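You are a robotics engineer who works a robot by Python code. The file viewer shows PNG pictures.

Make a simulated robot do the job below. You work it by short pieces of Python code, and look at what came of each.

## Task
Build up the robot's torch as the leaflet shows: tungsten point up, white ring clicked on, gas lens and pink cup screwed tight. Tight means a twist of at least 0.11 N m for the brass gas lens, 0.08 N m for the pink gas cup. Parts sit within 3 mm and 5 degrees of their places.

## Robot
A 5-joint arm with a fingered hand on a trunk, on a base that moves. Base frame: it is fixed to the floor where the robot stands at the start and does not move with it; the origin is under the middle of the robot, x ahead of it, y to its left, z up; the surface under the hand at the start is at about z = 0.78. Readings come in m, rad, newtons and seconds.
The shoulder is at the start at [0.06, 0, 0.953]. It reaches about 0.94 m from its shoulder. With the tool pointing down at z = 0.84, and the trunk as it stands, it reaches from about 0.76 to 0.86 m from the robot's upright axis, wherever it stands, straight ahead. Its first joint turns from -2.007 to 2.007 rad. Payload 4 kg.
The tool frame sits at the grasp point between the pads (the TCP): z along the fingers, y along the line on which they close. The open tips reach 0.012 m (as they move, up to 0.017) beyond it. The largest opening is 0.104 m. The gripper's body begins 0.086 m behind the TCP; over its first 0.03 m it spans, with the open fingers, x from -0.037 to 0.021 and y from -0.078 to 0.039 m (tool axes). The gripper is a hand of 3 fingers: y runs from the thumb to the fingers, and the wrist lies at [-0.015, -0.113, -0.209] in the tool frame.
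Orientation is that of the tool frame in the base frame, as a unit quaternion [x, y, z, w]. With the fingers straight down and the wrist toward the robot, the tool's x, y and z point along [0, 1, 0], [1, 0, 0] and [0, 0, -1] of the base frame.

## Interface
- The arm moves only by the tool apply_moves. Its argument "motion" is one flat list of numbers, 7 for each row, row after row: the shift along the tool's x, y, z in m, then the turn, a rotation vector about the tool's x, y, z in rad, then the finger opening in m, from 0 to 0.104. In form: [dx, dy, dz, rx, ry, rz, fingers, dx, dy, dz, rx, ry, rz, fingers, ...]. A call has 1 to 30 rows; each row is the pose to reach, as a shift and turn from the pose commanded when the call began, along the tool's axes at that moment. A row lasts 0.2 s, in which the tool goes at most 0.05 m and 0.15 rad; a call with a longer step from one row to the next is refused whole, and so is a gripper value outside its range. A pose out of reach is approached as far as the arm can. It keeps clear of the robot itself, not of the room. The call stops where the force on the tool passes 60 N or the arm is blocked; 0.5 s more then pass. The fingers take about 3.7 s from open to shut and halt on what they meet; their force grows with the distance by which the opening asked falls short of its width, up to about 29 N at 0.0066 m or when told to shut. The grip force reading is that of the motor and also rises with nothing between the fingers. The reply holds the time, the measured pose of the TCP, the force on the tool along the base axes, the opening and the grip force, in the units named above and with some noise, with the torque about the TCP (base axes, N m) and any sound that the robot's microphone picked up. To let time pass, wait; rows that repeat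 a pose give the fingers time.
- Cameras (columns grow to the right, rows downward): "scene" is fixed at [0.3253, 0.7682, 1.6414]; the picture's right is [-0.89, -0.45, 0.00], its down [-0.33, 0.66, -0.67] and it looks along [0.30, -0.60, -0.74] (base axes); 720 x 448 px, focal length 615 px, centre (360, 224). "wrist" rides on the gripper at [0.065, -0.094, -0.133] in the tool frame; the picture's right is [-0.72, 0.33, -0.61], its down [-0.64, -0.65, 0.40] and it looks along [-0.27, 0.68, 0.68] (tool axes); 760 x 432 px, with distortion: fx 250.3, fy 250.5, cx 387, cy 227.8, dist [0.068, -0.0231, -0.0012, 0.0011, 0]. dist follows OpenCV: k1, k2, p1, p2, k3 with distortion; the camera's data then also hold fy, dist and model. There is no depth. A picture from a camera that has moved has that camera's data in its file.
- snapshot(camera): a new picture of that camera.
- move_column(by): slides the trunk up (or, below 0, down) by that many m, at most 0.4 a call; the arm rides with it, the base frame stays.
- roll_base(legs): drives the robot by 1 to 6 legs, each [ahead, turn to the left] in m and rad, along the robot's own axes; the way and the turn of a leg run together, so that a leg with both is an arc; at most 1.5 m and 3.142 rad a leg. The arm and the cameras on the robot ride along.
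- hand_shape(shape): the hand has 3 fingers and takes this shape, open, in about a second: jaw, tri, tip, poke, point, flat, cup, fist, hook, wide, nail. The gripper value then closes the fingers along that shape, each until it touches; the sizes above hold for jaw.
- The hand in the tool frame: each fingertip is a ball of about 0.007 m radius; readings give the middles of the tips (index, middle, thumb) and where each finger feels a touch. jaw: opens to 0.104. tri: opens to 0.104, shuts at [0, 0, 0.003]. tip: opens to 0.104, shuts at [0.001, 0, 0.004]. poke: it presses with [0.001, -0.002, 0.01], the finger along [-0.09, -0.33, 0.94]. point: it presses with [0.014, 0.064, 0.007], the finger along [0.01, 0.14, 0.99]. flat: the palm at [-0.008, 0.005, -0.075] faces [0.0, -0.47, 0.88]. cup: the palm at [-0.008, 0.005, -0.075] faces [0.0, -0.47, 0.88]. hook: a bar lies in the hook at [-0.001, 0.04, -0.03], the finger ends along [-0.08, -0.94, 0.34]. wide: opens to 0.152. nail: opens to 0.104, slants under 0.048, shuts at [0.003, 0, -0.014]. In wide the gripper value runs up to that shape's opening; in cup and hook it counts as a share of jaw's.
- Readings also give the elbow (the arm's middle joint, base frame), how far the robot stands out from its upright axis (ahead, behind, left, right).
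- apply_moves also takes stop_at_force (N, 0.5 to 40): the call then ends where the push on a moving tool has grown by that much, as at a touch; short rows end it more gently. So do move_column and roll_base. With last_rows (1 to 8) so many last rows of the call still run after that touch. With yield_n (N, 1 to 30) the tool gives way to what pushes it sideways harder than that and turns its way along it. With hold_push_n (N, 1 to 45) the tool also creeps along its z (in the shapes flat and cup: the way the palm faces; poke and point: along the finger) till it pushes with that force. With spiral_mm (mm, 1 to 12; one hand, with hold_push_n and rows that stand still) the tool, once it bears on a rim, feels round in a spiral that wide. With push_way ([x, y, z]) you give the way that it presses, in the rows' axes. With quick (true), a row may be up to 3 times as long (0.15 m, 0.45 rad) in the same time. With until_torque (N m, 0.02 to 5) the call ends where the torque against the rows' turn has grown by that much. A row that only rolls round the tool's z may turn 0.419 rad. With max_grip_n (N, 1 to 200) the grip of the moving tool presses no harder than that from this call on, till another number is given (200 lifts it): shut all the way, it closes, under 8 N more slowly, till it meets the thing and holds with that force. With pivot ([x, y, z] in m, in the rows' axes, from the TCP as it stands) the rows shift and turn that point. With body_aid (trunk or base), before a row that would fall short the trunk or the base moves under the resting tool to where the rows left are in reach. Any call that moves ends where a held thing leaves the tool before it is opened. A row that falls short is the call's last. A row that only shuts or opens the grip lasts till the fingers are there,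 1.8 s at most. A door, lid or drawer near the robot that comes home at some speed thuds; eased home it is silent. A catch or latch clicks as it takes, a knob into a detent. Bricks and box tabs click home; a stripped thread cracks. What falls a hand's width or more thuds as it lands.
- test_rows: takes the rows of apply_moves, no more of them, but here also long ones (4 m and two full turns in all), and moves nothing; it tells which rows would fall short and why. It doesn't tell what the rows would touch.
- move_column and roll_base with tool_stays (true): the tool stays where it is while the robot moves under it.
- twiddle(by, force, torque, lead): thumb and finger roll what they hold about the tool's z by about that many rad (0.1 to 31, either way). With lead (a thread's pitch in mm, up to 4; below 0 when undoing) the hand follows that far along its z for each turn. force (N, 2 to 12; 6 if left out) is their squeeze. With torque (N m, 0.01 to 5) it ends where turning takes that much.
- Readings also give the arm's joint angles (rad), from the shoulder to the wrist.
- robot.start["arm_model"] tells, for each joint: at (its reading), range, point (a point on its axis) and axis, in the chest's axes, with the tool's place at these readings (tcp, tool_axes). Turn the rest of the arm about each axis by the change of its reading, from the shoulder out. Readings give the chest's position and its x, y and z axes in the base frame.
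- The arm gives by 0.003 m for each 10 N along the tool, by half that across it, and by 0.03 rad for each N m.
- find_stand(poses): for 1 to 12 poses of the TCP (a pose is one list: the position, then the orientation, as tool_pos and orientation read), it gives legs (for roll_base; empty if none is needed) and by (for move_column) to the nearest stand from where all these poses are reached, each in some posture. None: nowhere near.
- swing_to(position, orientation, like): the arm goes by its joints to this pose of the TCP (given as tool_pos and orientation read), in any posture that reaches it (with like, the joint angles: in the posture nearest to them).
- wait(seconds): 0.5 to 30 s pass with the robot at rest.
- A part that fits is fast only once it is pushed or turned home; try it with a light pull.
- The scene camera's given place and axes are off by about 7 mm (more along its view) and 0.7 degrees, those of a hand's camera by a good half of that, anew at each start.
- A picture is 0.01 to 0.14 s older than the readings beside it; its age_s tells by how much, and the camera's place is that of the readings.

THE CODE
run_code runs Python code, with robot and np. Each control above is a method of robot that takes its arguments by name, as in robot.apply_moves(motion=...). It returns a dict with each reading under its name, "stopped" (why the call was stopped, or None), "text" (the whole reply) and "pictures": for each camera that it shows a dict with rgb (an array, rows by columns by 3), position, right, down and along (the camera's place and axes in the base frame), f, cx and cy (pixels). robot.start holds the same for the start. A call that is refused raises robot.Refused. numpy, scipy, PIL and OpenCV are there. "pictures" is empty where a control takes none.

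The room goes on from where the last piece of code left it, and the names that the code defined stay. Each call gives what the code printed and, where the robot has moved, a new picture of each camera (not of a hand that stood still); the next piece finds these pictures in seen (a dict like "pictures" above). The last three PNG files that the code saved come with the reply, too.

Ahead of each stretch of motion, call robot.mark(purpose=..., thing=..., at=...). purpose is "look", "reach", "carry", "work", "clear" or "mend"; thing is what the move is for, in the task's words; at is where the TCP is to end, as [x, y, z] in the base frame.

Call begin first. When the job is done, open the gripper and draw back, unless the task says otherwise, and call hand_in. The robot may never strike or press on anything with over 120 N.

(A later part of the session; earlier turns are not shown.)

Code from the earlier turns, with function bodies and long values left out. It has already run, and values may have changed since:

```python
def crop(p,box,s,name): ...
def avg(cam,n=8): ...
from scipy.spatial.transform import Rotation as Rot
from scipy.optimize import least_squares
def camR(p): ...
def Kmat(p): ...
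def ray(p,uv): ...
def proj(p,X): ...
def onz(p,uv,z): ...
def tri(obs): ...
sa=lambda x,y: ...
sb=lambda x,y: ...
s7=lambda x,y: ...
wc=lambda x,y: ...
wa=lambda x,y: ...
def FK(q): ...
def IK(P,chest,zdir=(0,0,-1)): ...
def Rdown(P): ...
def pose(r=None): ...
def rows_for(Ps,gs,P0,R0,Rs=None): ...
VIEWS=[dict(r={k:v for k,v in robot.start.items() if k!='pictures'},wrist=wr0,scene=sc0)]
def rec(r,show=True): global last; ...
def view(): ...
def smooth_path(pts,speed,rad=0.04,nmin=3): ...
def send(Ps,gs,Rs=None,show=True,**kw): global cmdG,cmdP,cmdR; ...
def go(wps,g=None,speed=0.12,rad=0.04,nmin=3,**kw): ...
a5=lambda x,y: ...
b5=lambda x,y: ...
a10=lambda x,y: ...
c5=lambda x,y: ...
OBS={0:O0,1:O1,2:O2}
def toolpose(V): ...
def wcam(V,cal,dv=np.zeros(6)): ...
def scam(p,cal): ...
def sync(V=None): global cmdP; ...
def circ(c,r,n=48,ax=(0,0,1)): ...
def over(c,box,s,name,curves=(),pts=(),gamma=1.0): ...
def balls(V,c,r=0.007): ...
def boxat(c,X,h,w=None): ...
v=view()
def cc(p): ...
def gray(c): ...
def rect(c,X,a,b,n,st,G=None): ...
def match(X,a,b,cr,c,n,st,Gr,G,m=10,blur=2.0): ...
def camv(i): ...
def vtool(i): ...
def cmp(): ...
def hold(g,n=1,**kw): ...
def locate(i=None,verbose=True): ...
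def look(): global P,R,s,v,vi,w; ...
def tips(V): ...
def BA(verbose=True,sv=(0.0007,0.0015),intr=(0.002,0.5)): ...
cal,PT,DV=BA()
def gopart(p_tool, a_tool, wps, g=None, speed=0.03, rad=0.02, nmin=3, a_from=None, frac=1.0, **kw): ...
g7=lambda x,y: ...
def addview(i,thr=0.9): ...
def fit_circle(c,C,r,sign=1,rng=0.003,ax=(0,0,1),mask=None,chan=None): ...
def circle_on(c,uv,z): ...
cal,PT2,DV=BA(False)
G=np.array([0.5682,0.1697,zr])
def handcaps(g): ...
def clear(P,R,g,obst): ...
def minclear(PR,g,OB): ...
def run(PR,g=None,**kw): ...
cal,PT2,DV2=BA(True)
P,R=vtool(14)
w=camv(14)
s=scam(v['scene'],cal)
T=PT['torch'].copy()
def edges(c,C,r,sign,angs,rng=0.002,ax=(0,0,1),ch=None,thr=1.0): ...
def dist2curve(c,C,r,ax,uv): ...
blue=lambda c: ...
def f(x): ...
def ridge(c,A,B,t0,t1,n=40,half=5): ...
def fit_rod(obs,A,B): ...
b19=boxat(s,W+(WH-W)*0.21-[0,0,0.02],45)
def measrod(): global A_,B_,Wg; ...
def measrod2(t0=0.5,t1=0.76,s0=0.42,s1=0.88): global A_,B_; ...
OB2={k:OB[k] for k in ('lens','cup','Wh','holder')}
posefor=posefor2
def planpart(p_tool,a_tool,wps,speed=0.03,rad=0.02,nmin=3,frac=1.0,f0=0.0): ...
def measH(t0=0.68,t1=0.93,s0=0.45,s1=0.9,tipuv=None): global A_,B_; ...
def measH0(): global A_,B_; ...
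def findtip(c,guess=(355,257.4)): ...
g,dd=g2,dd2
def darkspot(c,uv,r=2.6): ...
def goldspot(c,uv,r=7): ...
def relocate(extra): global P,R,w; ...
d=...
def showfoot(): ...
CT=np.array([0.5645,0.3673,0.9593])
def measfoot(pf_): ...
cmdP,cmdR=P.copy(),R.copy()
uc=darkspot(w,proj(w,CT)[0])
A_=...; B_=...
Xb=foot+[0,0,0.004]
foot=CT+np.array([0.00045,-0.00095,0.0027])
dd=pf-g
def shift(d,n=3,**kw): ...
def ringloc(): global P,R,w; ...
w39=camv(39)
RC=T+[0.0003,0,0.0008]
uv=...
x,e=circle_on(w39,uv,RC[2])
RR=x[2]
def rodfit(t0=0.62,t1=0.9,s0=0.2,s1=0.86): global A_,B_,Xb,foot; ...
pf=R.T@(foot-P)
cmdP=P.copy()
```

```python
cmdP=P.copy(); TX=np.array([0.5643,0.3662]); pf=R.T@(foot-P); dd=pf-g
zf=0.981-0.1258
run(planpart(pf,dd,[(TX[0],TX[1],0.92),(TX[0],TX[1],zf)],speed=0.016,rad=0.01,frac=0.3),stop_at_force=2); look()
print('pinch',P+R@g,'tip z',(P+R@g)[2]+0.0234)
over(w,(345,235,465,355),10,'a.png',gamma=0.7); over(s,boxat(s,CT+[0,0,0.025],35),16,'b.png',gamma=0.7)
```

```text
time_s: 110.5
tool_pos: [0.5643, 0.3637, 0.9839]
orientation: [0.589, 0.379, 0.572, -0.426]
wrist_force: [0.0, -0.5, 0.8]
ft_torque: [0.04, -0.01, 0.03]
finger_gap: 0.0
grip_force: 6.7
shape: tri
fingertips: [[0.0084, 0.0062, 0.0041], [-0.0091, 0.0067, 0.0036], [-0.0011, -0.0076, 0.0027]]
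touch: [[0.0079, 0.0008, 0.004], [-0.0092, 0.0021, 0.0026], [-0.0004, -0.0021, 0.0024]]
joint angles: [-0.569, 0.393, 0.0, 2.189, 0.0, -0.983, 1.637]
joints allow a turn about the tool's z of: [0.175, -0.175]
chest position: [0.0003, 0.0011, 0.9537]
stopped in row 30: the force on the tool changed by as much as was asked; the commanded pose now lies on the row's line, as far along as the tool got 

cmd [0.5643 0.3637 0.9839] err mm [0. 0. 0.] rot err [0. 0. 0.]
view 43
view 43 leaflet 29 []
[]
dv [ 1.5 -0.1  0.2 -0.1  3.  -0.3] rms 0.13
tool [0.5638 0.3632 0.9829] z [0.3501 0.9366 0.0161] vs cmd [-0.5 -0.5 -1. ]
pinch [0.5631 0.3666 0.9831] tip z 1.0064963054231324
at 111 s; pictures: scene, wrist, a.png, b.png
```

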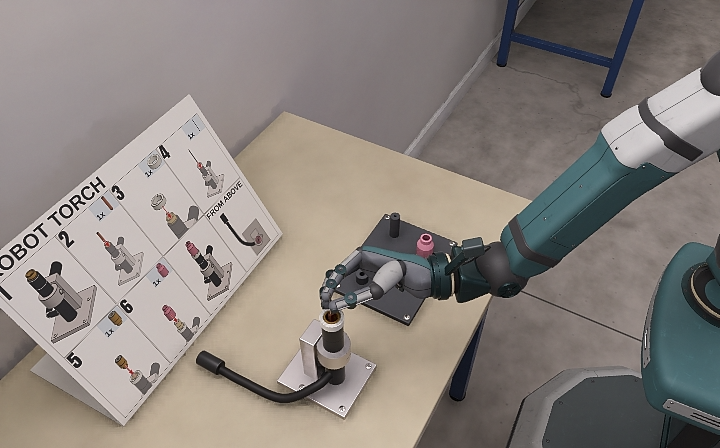

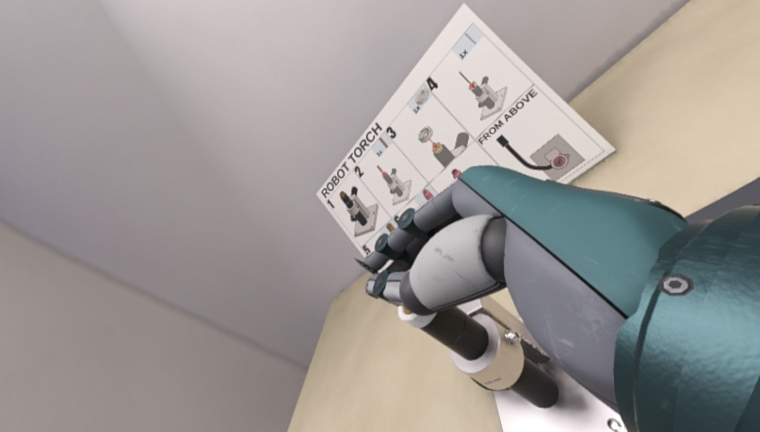

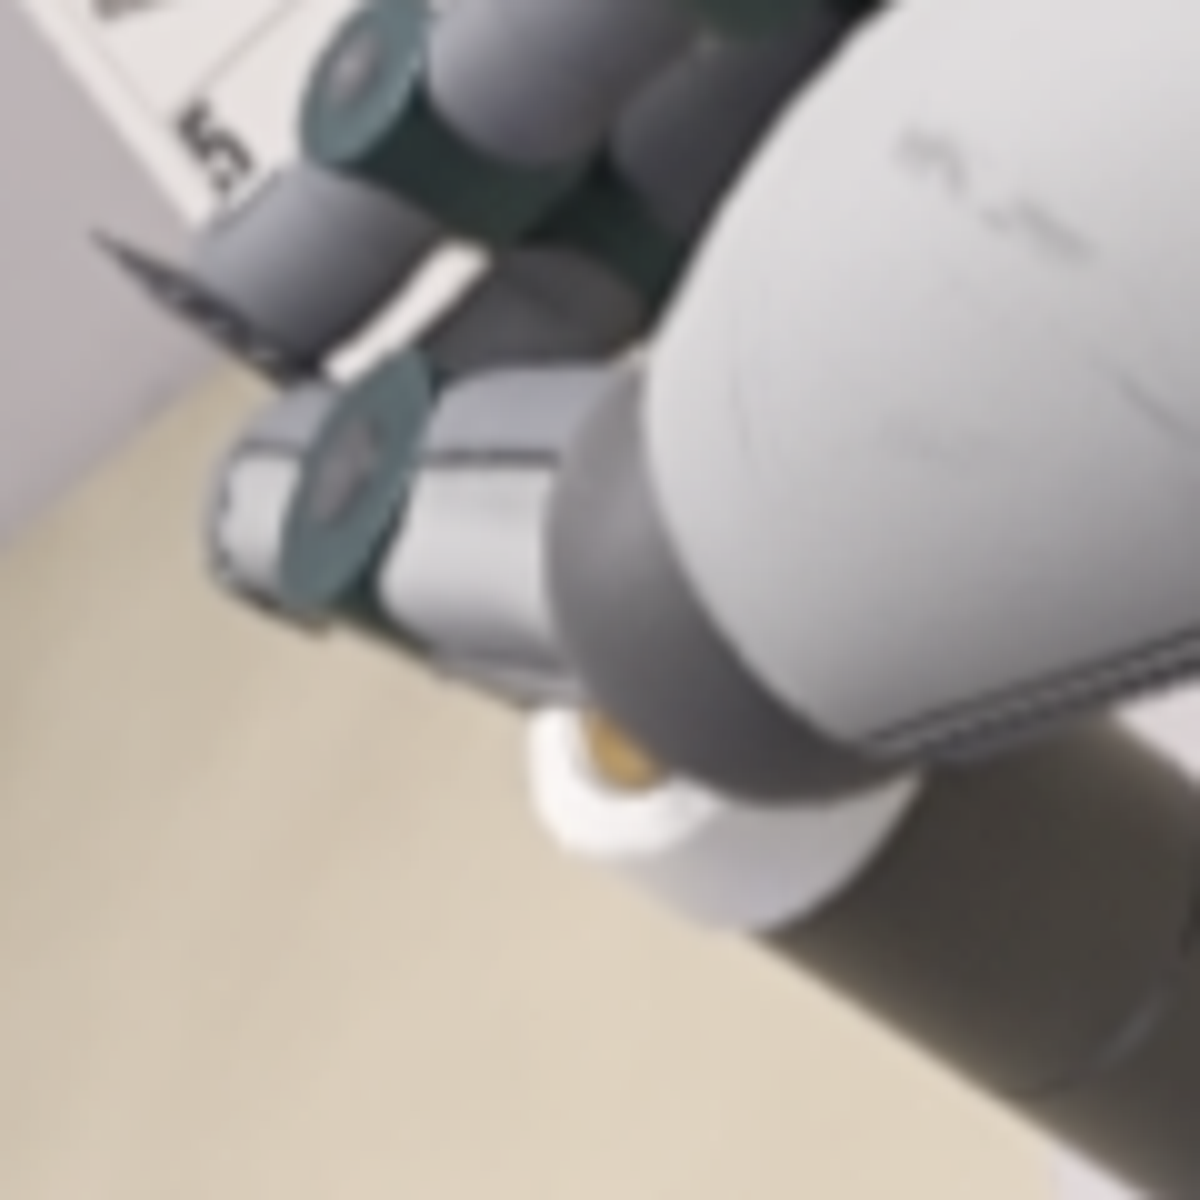

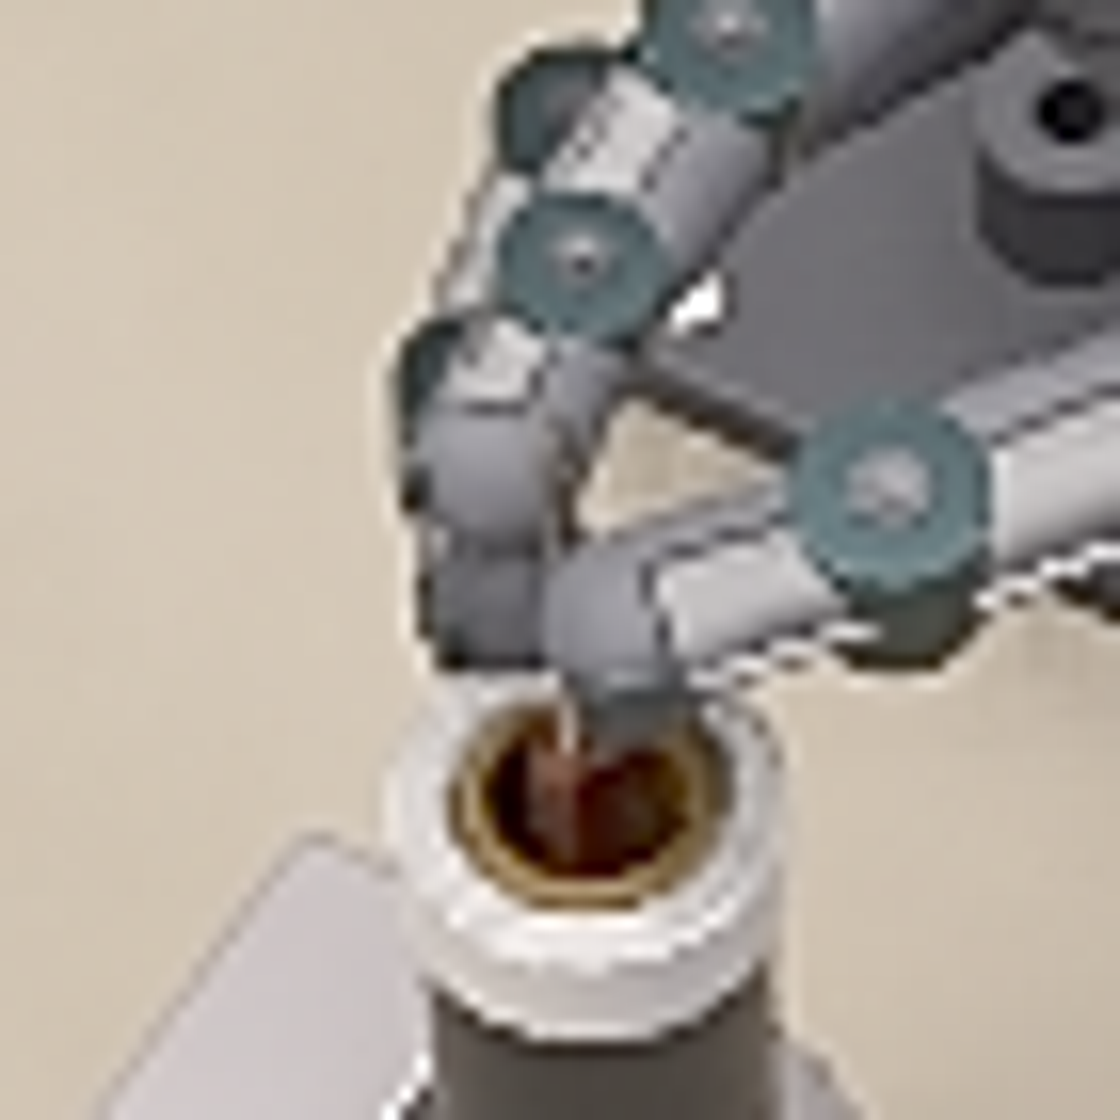

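```python
def tooltri(obs):
    A=np.zeros((3,3));b=np.zeros(3)
    for i,uv in obs:
        Pi,Ri=vtool(i); o,d=ray(s,uv); o=Ri.T@(o-Pi); d=Ri.T@d; M=np.eye(3)-np.outer(d,d); A+=M;b+=M@o
    return np.linalg.solve(A,b)
bG=boxat(s,G+[0,0,0.02],45); b5_=boxat(s,T+[0,0,0.03],40)
print('knuckle open',tooltri([(19,(b19[0]+567/12,b19[1]+180/12)),(10,(bG[0]+608/12,bG[1]+347/12))]))
print('knuckle shut',tooltri([(5,(b5_[0]+562/14,b5_[1]+92/14)),(13,(bG[0]+655/12,bG[1]+293/12))]))
cmdP,cmdR=P.copy(),R.copy()
L_=PT['lens'].copy(); pl=np.array([0.0003,-0.0005,0.0037]); X=cmdP+cmdR@pl; back=-R[:,2]*[1,1,0]
end=np.array([L_[0]+0.004,L_[1]+0.02,0.95])
robot.mark(purpose='clear',thing='tungsten',at=[float(x) for x in X+back*0.05])
hold(0.024,1,show=False)
PR=planpart(pl,[0,0,1],[X+back*0.07,end],speed=0.042,rad=0.04,f0=0.08,frac=1.0)
print(len(PR),max(Rot.from_matrix(a[1].T@b[1]).magnitude() for a,b in zip(PR,PR[1:])),minclear(PR,0.03,dict(OB2,W=(T,0.002,1.007))))
t=robot.test_rows(motion=rows_for([p for p,_ in PR],[0.03]*len(PR),cmdP,cmdR,[r for _,r in PR]))['text']; print(t)
if t.startswith('every'):
    robot.mark(purpose='reach',thing='brass gas lens',at=[L_[0],L_[1],0.823])
    run(PR,0.04); look()
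    over(s,boxat(s,CT+[0,0,0.025],30),18,'b.png',[],[np.r_[T[:2],1.0065]],gamma=0.8)
    over(w,boxat(w,T+[0,0,0.02],60),8,'a.png',[],[np.r_[T[:2],1.0065]],gamma=0.8)
```

```text
knuckle open [-0.0003  0.0015 -0.0324]
knuckle shut [-0.0045 -0.0022 -0.0387]
27 0.10151141702722412 {'lens': 118.4, 'cup': 114.7, 'Wh': 135.5, 'holder': 144.2, 'torch': 21.6, 'post': 72.8, 'collar': 75.2, 'W': 12.5}
every row is in reach
fingertips at the last pose, as now bent (base frame): [[0.557, 0.161, 0.95], [0.562, 0.143, 0.95], [0.522, 0.142, 0.951]]
time_s: 117.4
tool_pos: [0.5404, 0.1468, 0.9544]
orientation: [0.608, 0.794, 0.002, 0.001]
wrist_force: [0.5, 0.1, -0.6]
ft_torque: [0.01, -0.04, 0.03]
finger_gap: 0.0387
grip_force: 0.0
shape: tri
fingertips: [[0.009, 0.0269, 0.0041], [-0.0095, 0.0273, 0.0044], [0.0004, -0.0275, 0.0032]]
joint angles: [-0.265, 0.051, 0.0, 1.991, 0.0, 0.45, 0.003]
joints allow a turn about the tool's z of: [0.0, 0.0]
chest position: [0.0003, 0.0011, 0.9537] 

cmd [0.5402 0.1469 0.9537] err mm [ 0.1755 -0.0648  0.7   ] rot err [-0.0044  0.0008 -0.0007]
view 44
view 44 leaflet 41 ['s1', 's4', 't3']
[]
dv [-0.5 -0.3 -0.1  0.3  1.3  1.3] rms 0.06
tool [0.5405 0.1456 0.9542] z [ 0.0029  0.0033 -1.    ] vs cmd [ 0.3 -1.3  0.5]
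at 117 s; pictures: scene, wrist, b.png, a.png
```

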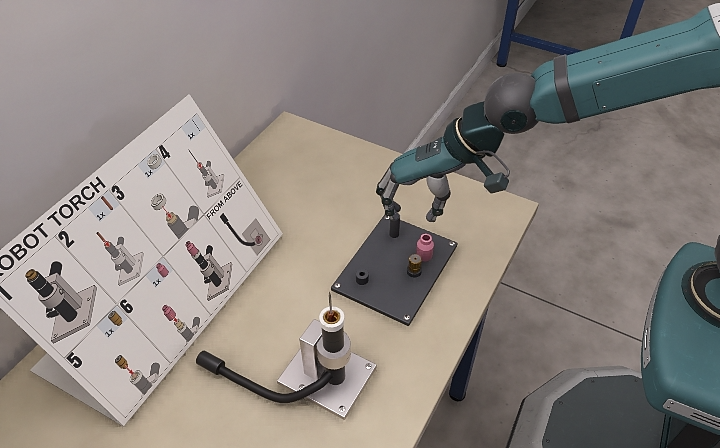

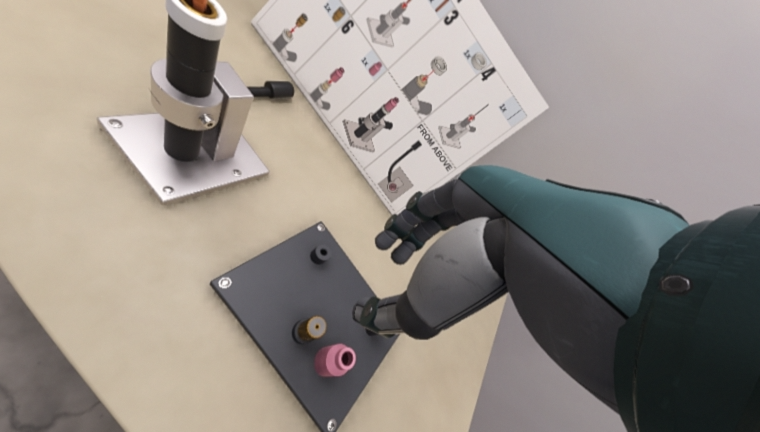

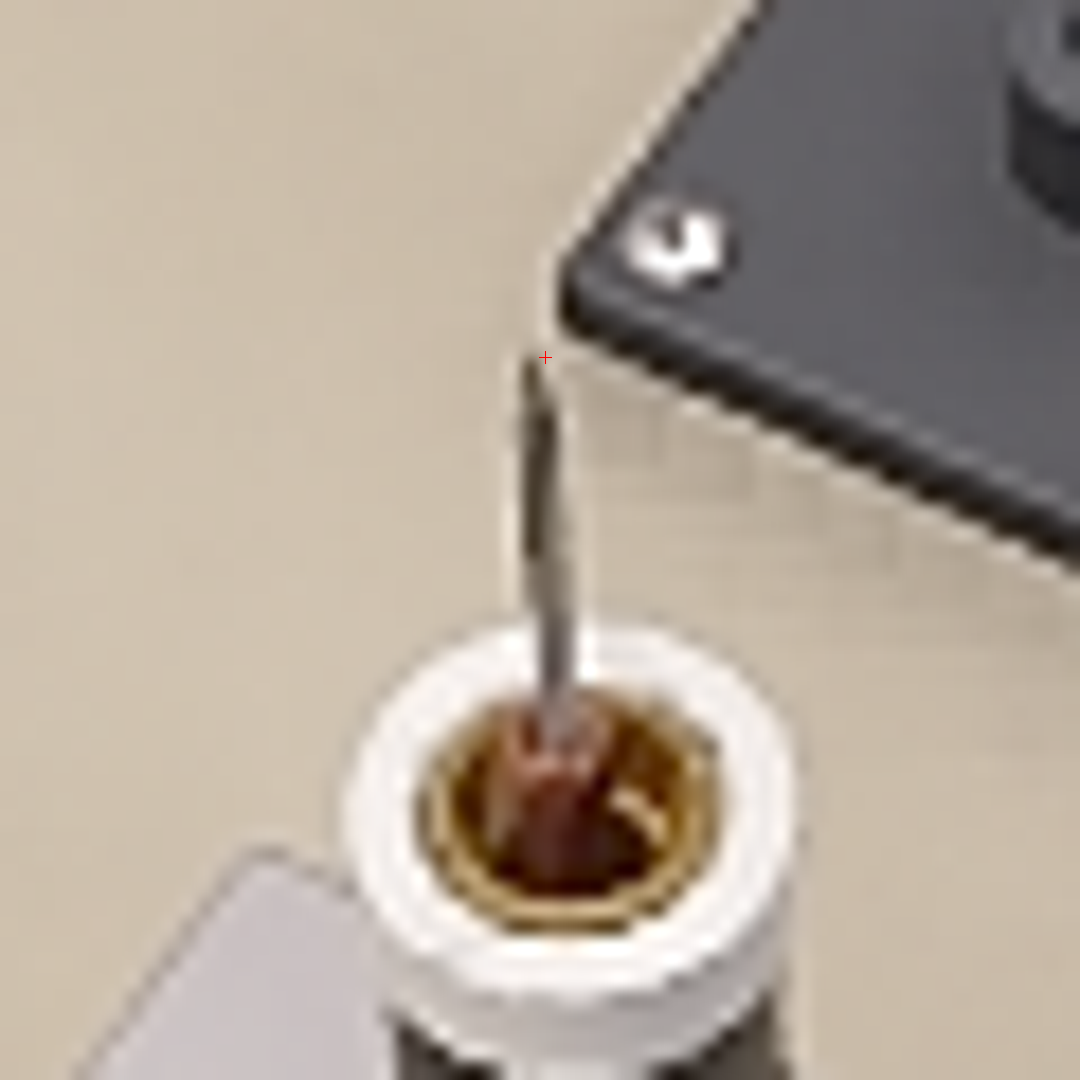

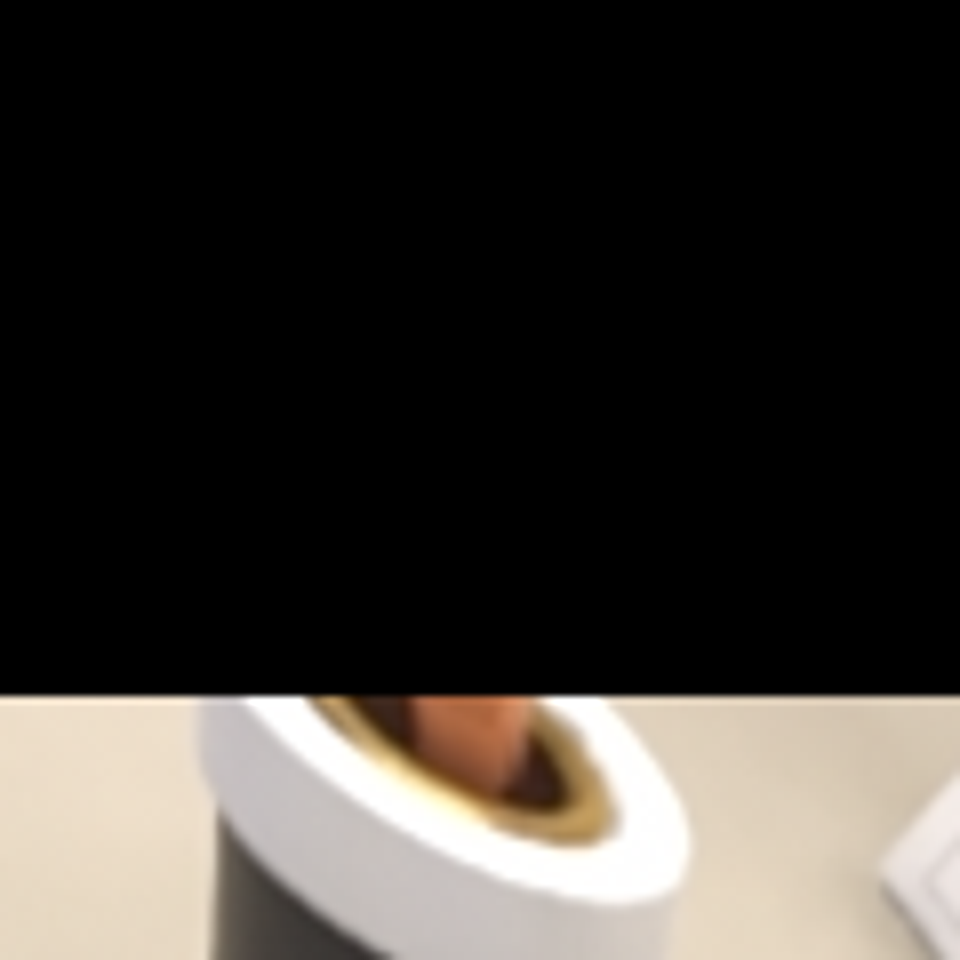

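```python
rec(robot.hand_shape(shape='tip'),False); cmdG=0.104
cmdP=P.copy(); pl=np.array([0.0002,-0.0005,0.0037])
run(planpart(pl,[0,0,1],[(L_[0],L_[1],0.89),(L_[0],L_[1],0.838)],speed=0.042,rad=0.03),0.032); look()
print('pinch-lens',P+R@pl-L_)
cv=[circ(L_,0.0105)]
over(w,(320,230,440,350),10,'a.png',cv+balls(v,w),[L_],0.7); over(s,boxat(s,L_+[0,0,0.01],35),15,'b.png',cv+balls(v,s),[L_],0.7)
```

```text
time_s: 121.6
tool_pos: [0.5377, 0.1271, 0.841]
orientation: [0.623, 0.782, 0.003, 0.0]
wrist_force: [0.3, -0.7, 0.0]
ft_torque: [0.01, 0.0, 0.01]
finger_gap: 0.0333
grip_force: 0.0
shape: tip
fingertips: [[0.0004, 0.0225, 0.0039], [-0.0091, -0.003, -0.0466], [-0.0005, -0.0233, 0.0024]]
joint angles: [-0.23, 0.208, 0.0, 2.166, 0.0, 0.12, 0.005]
joints allow a turn about the tool's z of: [0.0, 0.0]
chest position: [0.0004, 0.0011, 0.9537] 

cmd [0.5362 0.1269 0.8417] err mm [ 1.5042  0.1583 -0.7   ] rot err [-0.0047  0.0037  0.0008]
view 45
view 45 leaflet 11 ['s1', 's4', 't1', 't3']
[]
dv [-0.5 -0.4  0.4  0.5 -0.6 -0.1] rms 0.14
tool [0.5378 0.1273 0.8399] z [ 0.003   0.0033 -1.    ] vs cmd [ 1.6  0.3 -1.8]
pinch-lens [0.0016 0.0003 0.0113]
at 122 s; pictures: scene, wrist, a.png, b.png
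```

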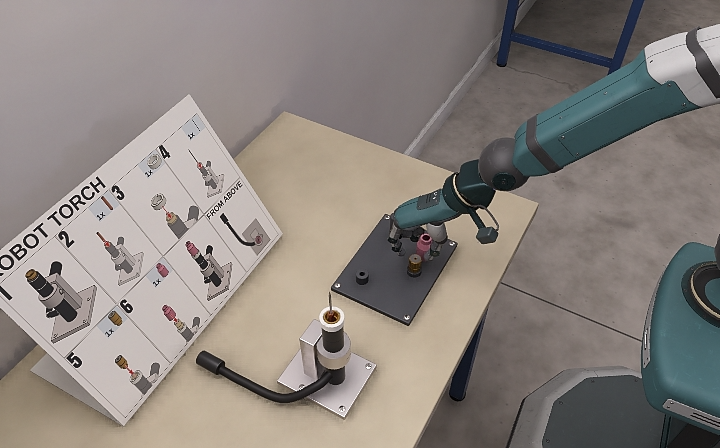

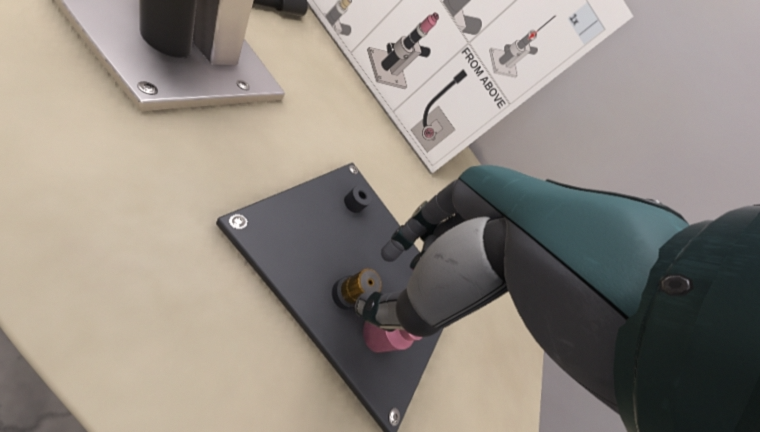

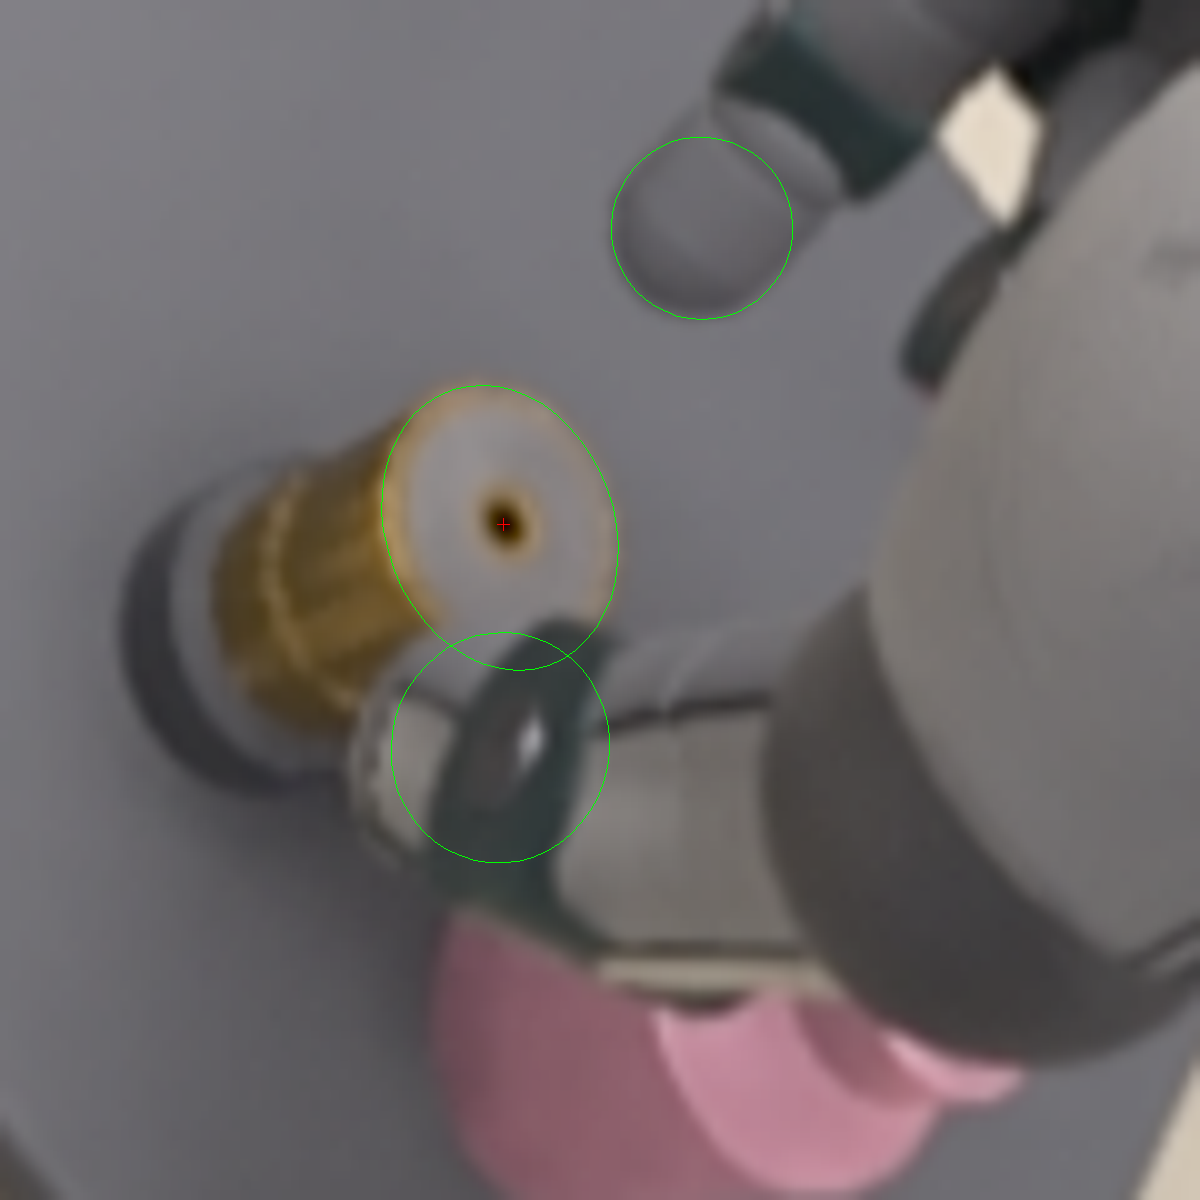

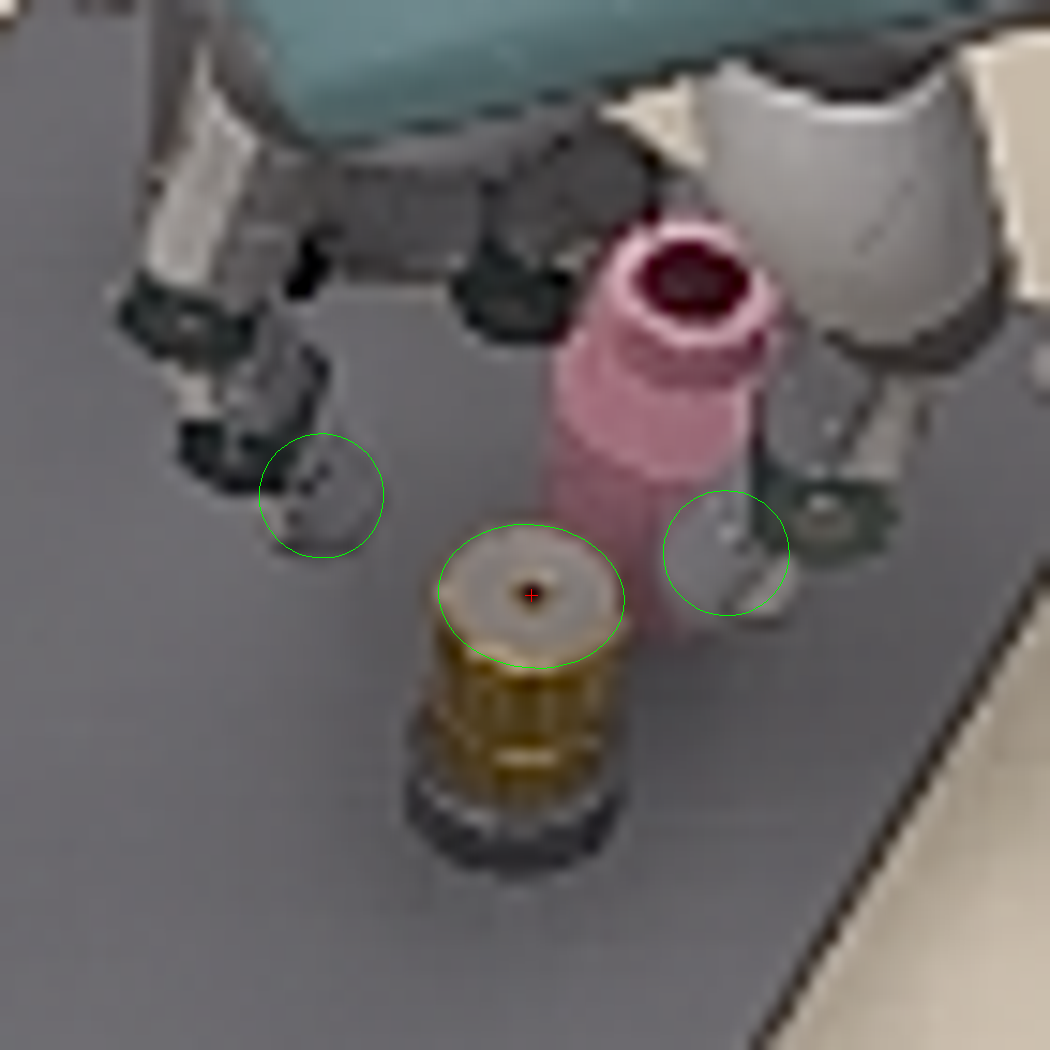

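```python
cmdP,cmdR=P.copy(),R.copy()
run(planpart(pl,[0,0,1],[L_+[0,0,-0.0065]],speed=0.02),show=False); look()
d=R.T@(L_-P-R@pl); print('lens top off pinch',d)
if abs(d[0])<0.0008 and abs(d[1])<0.0012:
    cmdP=P.copy(); hold(0.0,2,max_grip_n=7.5); look()
over(w,(320,230,440,350),10,'a.png',cv+balls(v,w),[L_],0.7); over(s,boxat(s,L_+[0,0,0.01],35),15,'b.png',cv+balls(v,s),[L_],0.7)
```

```text
view 46
view 46 leaflet 11 ['s1', 's4', 't1']
[]
dv [ 0.1 -0.3  0.7 -0.3  1.  -0.3] rms 0.15
tool [0.5354 0.1274 0.8227] z [ 0.0027  0.0038 -1.    ] vs cmd [-0.8  0.4  0.6]
lens top off pinch [-0.0006  0.0007 -0.0059]
time_s: 124.8
tool_pos: [0.5366, 0.1283, 0.8233]
orientation: [0.622, 0.783, 0.003, 0.0]
wrist_force: [0.4, 0.5, -0.1]
mean force: [-0.09, -0.14, 0.2]
ft_torque: [0.02, 0.02, 0.0]
finger_gap: 0.0169
grip_force: 7.8
shape: tip
fingertips: [[0.0011, 0.0139, 0.0038], [-0.0091, -0.0038, -0.054], [0.0004, -0.0162, 0.0036]]
touch: [[0.0015, 0.0098, 0.0036], -, [-0.0001, -0.0098, 0.0031]]
joint angles: [-0.232, 0.236, 0.0, 2.187, 0.0, 0.068, 0.007]
joints allow a turn about the tool's z of: [0.0, 0.0]
chest position: [0.0004, 0.0011, 0.9537] 

cmd [0.5354 0.1274 0.8227] err mm [1.2028 0.9339 0.5605] rot err [-0.0047  0.0037 -0.002 ]
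view 47
view 47 leaflet 11 ['s1', 's4', 't1']
[]
dv [-0.2 -0.2  0.6 -0.   0.6 -0.5] rms 0.15
tool [0.5351 0.1274 0.8227] z [ 0.0027  0.004  -1.    ] vs cmd [-0.3  0.1 -0. ]
at 125 s; pictures: scene, wrist, a.png, b.png
```

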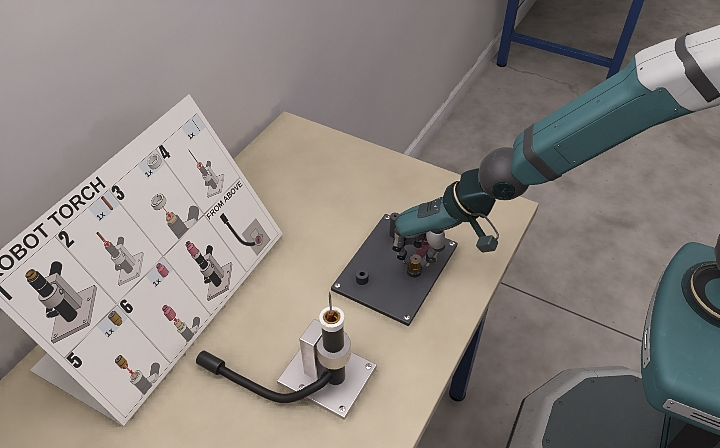

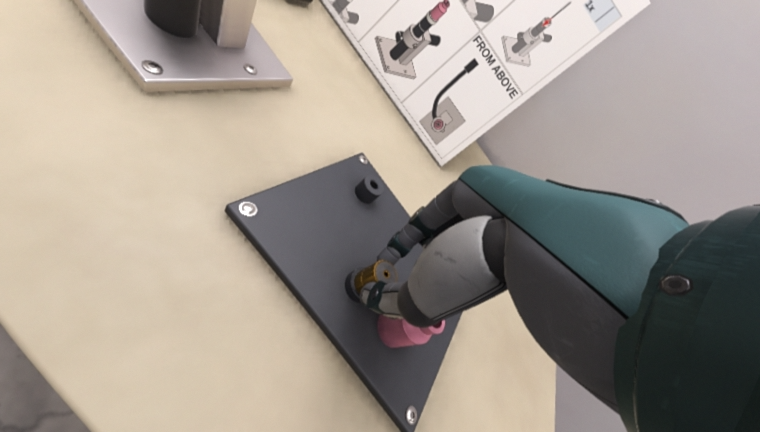

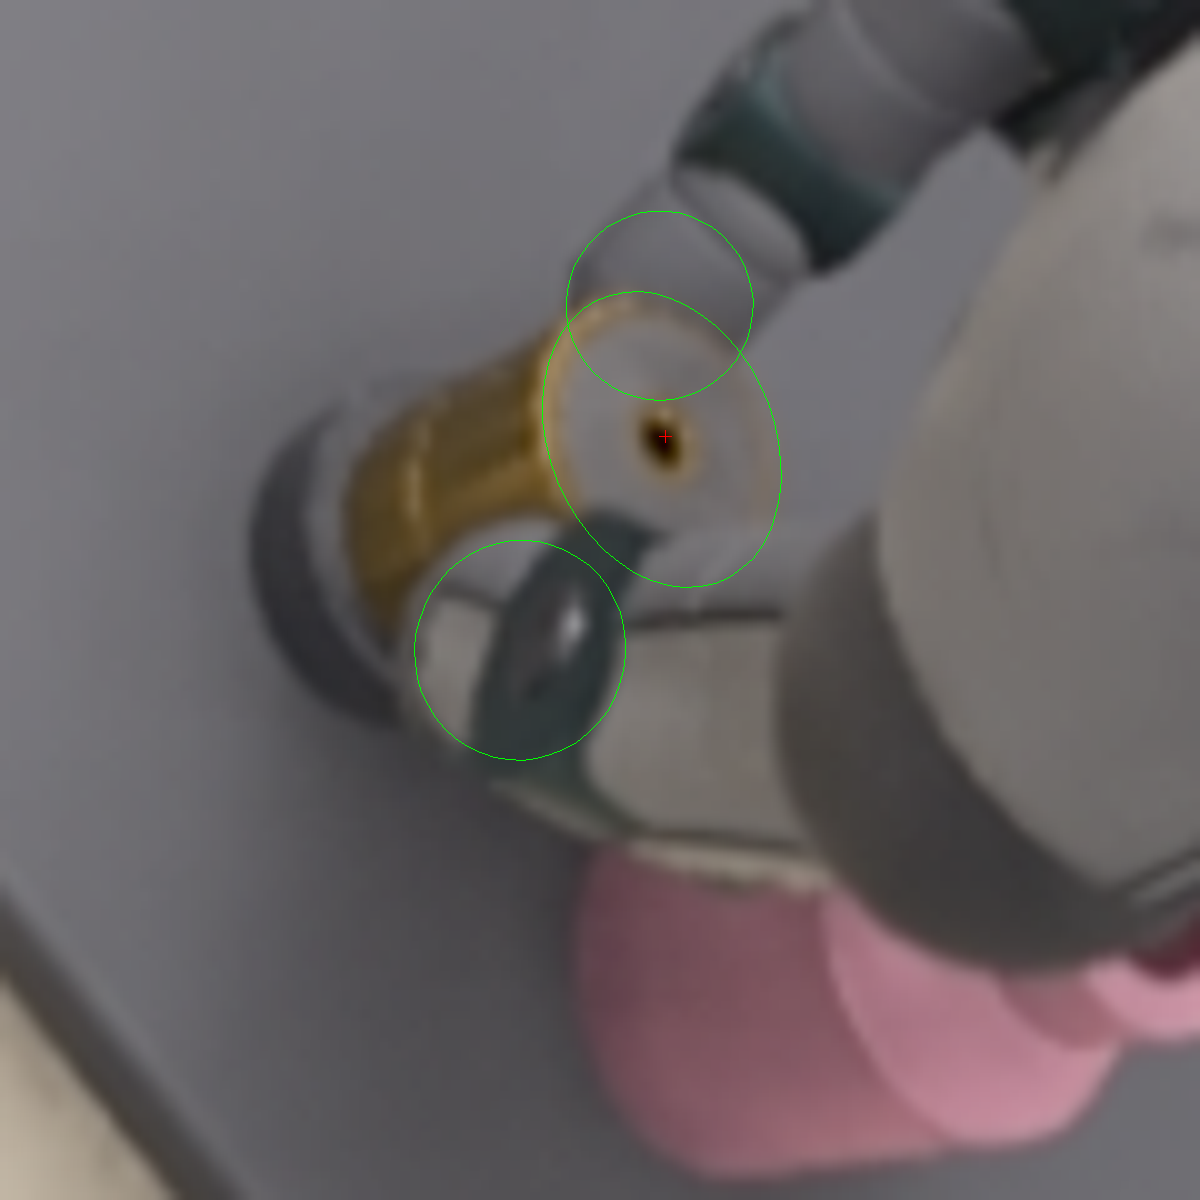

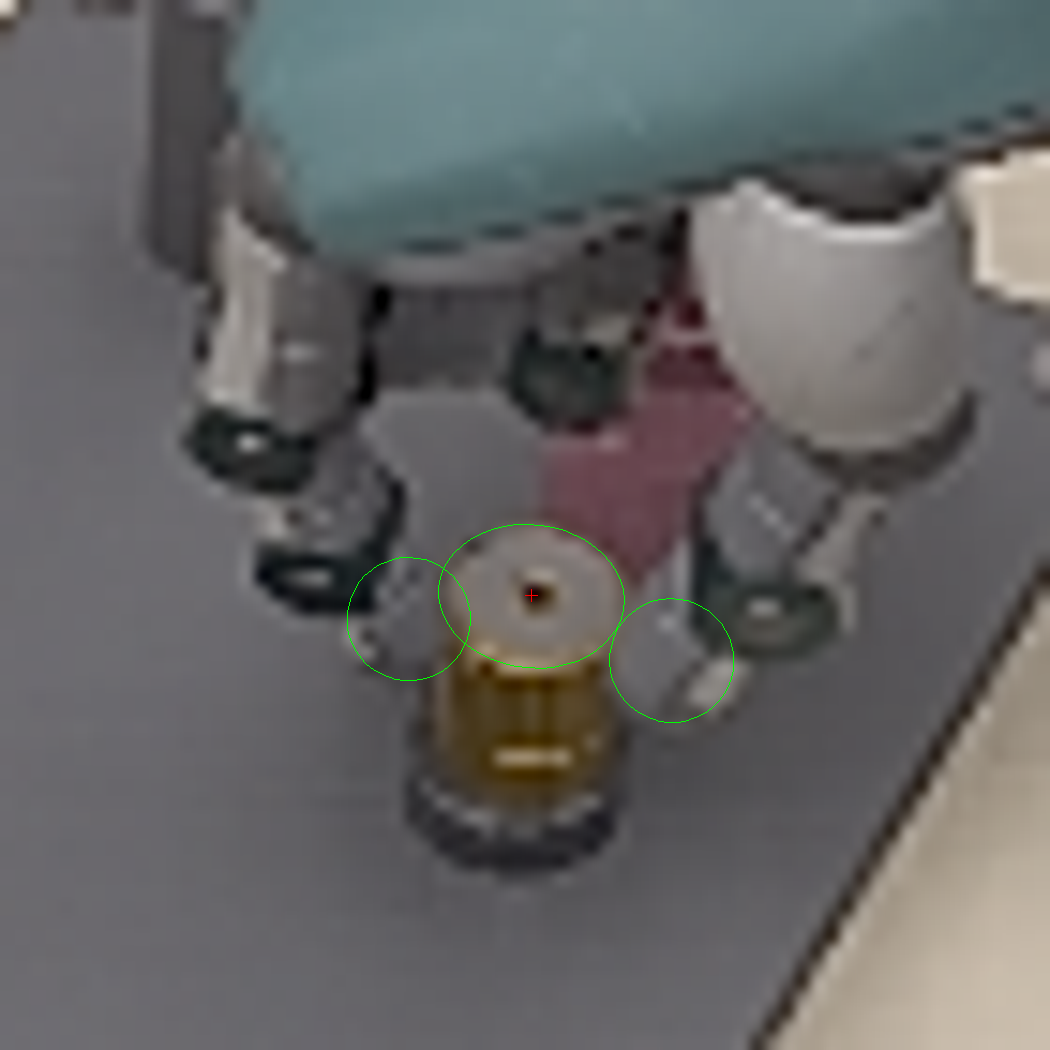

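```python
from PIL import Image
Image.fromarray(w['rgb']).resize((1520,864),Image.LANCZOS).save('a.png')
Image.fromarray(s['rgb']).resize((1440,896),Image.LANCZOS).save('b.png')
```

```text
at 125 s; pictures: a.png, b.png
```

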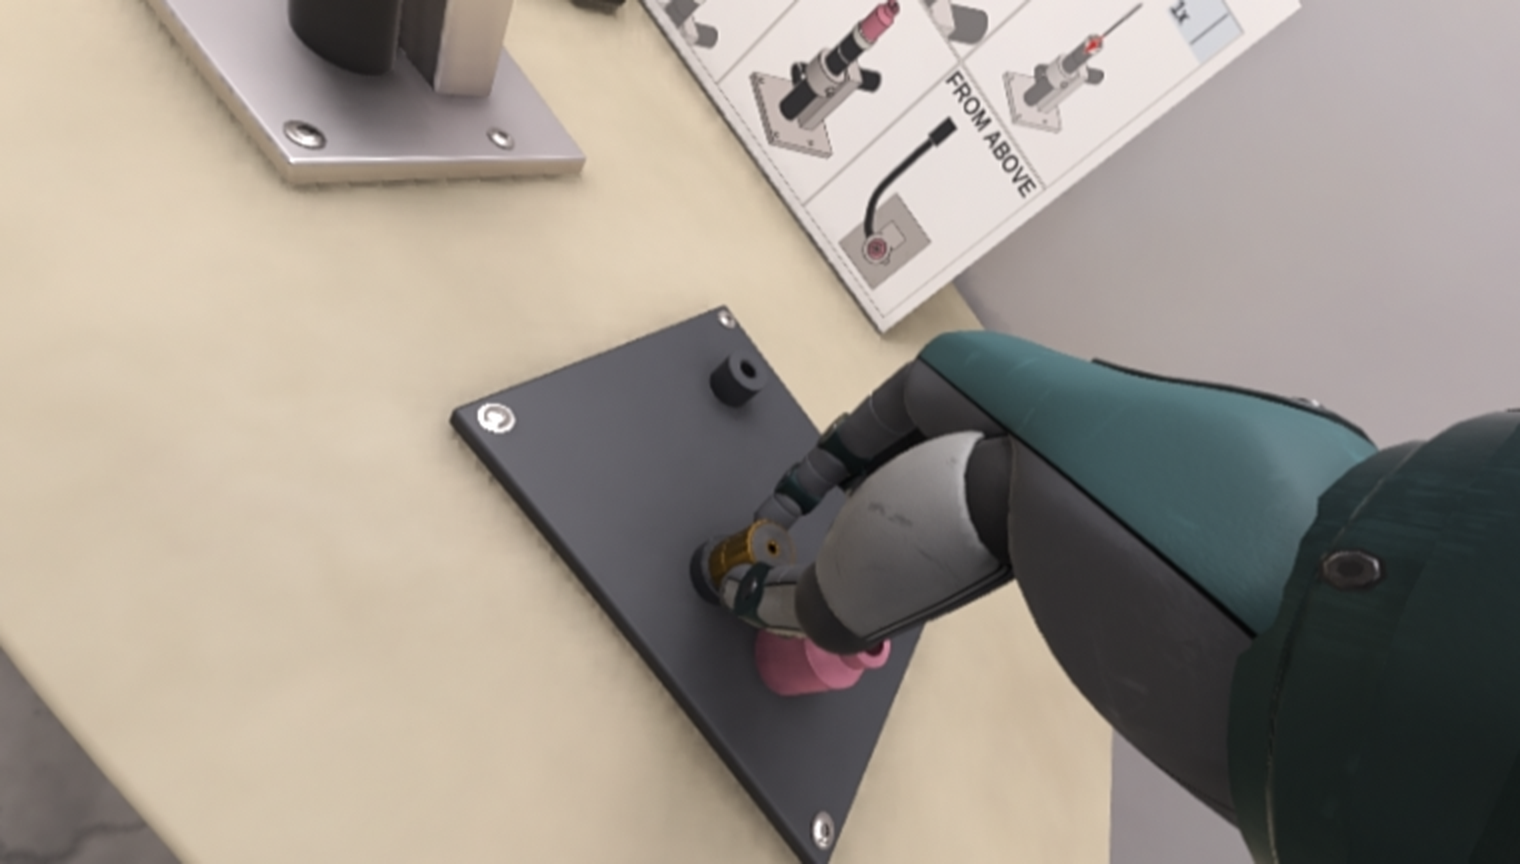

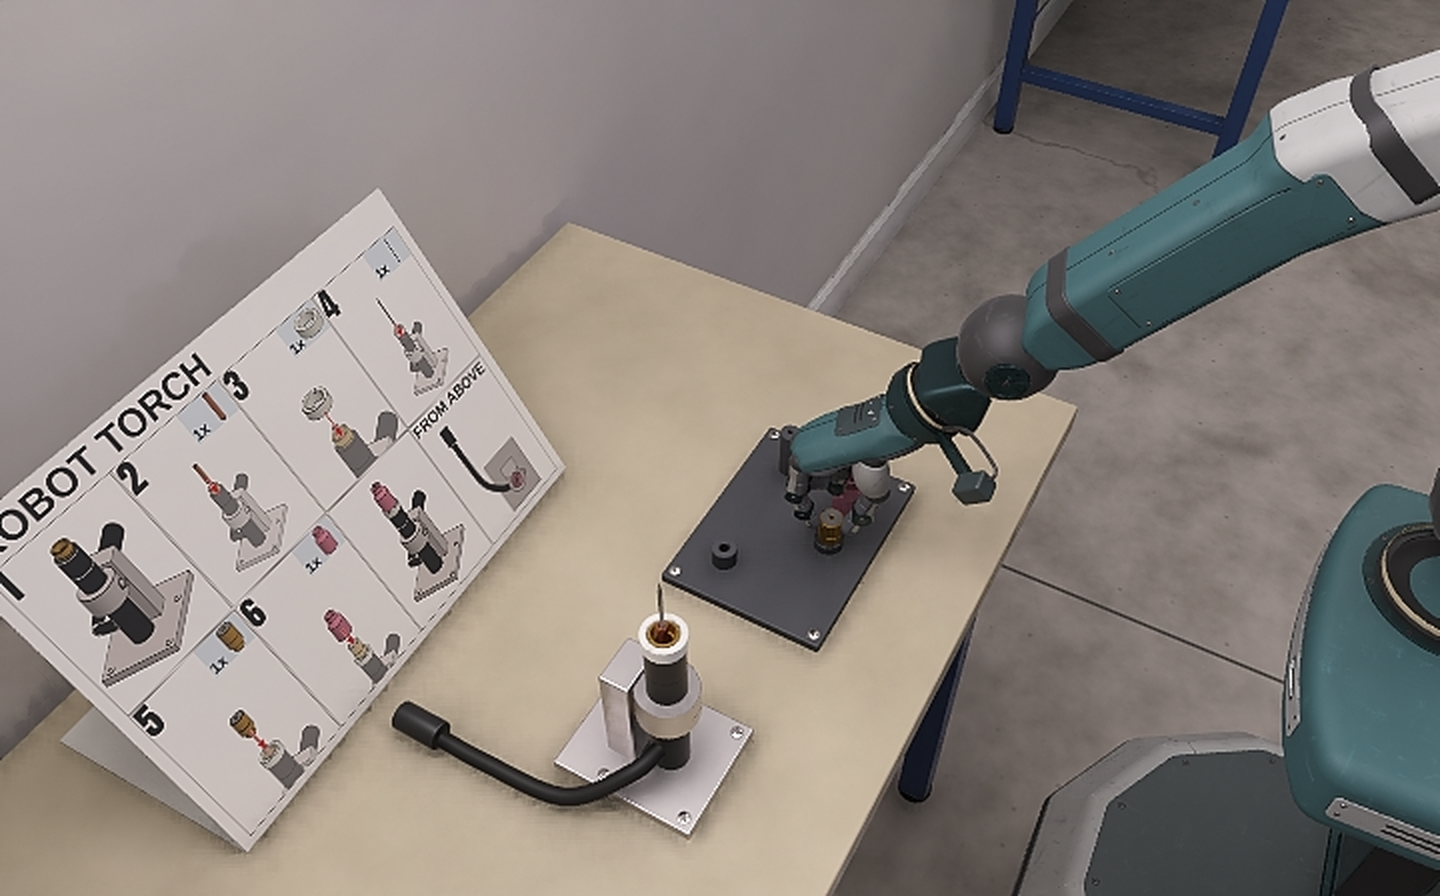

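```python
look()
over(w,(320,220,440,340),8,'a.png')
over(s,boxat(s,L_,40),10,'b.png')
print(P,v['r']['fingertips'],v['r']['finger_gap'])
```

```text
view 48
view 48 leaflet 11 ['s1', 's4', 't1']
[]
dv [-0.1 -0.2  0.6  0.   0.6 -0.5] rms 0.15
tool [0.5351 0.1274 0.8227] z [ 0.0026  0.004  -1.    ] vs cmd [-0.3  0.1 -0. ]
[0.5351 0.1274 0.8227] [[0.0011, 0.0139, 0.0038], [-0.0091, -0.0038, -0.054], [0.0004, -0.0162, 0.0036]] 0.0169
at 125 s; pictures: a.png, b.png
```

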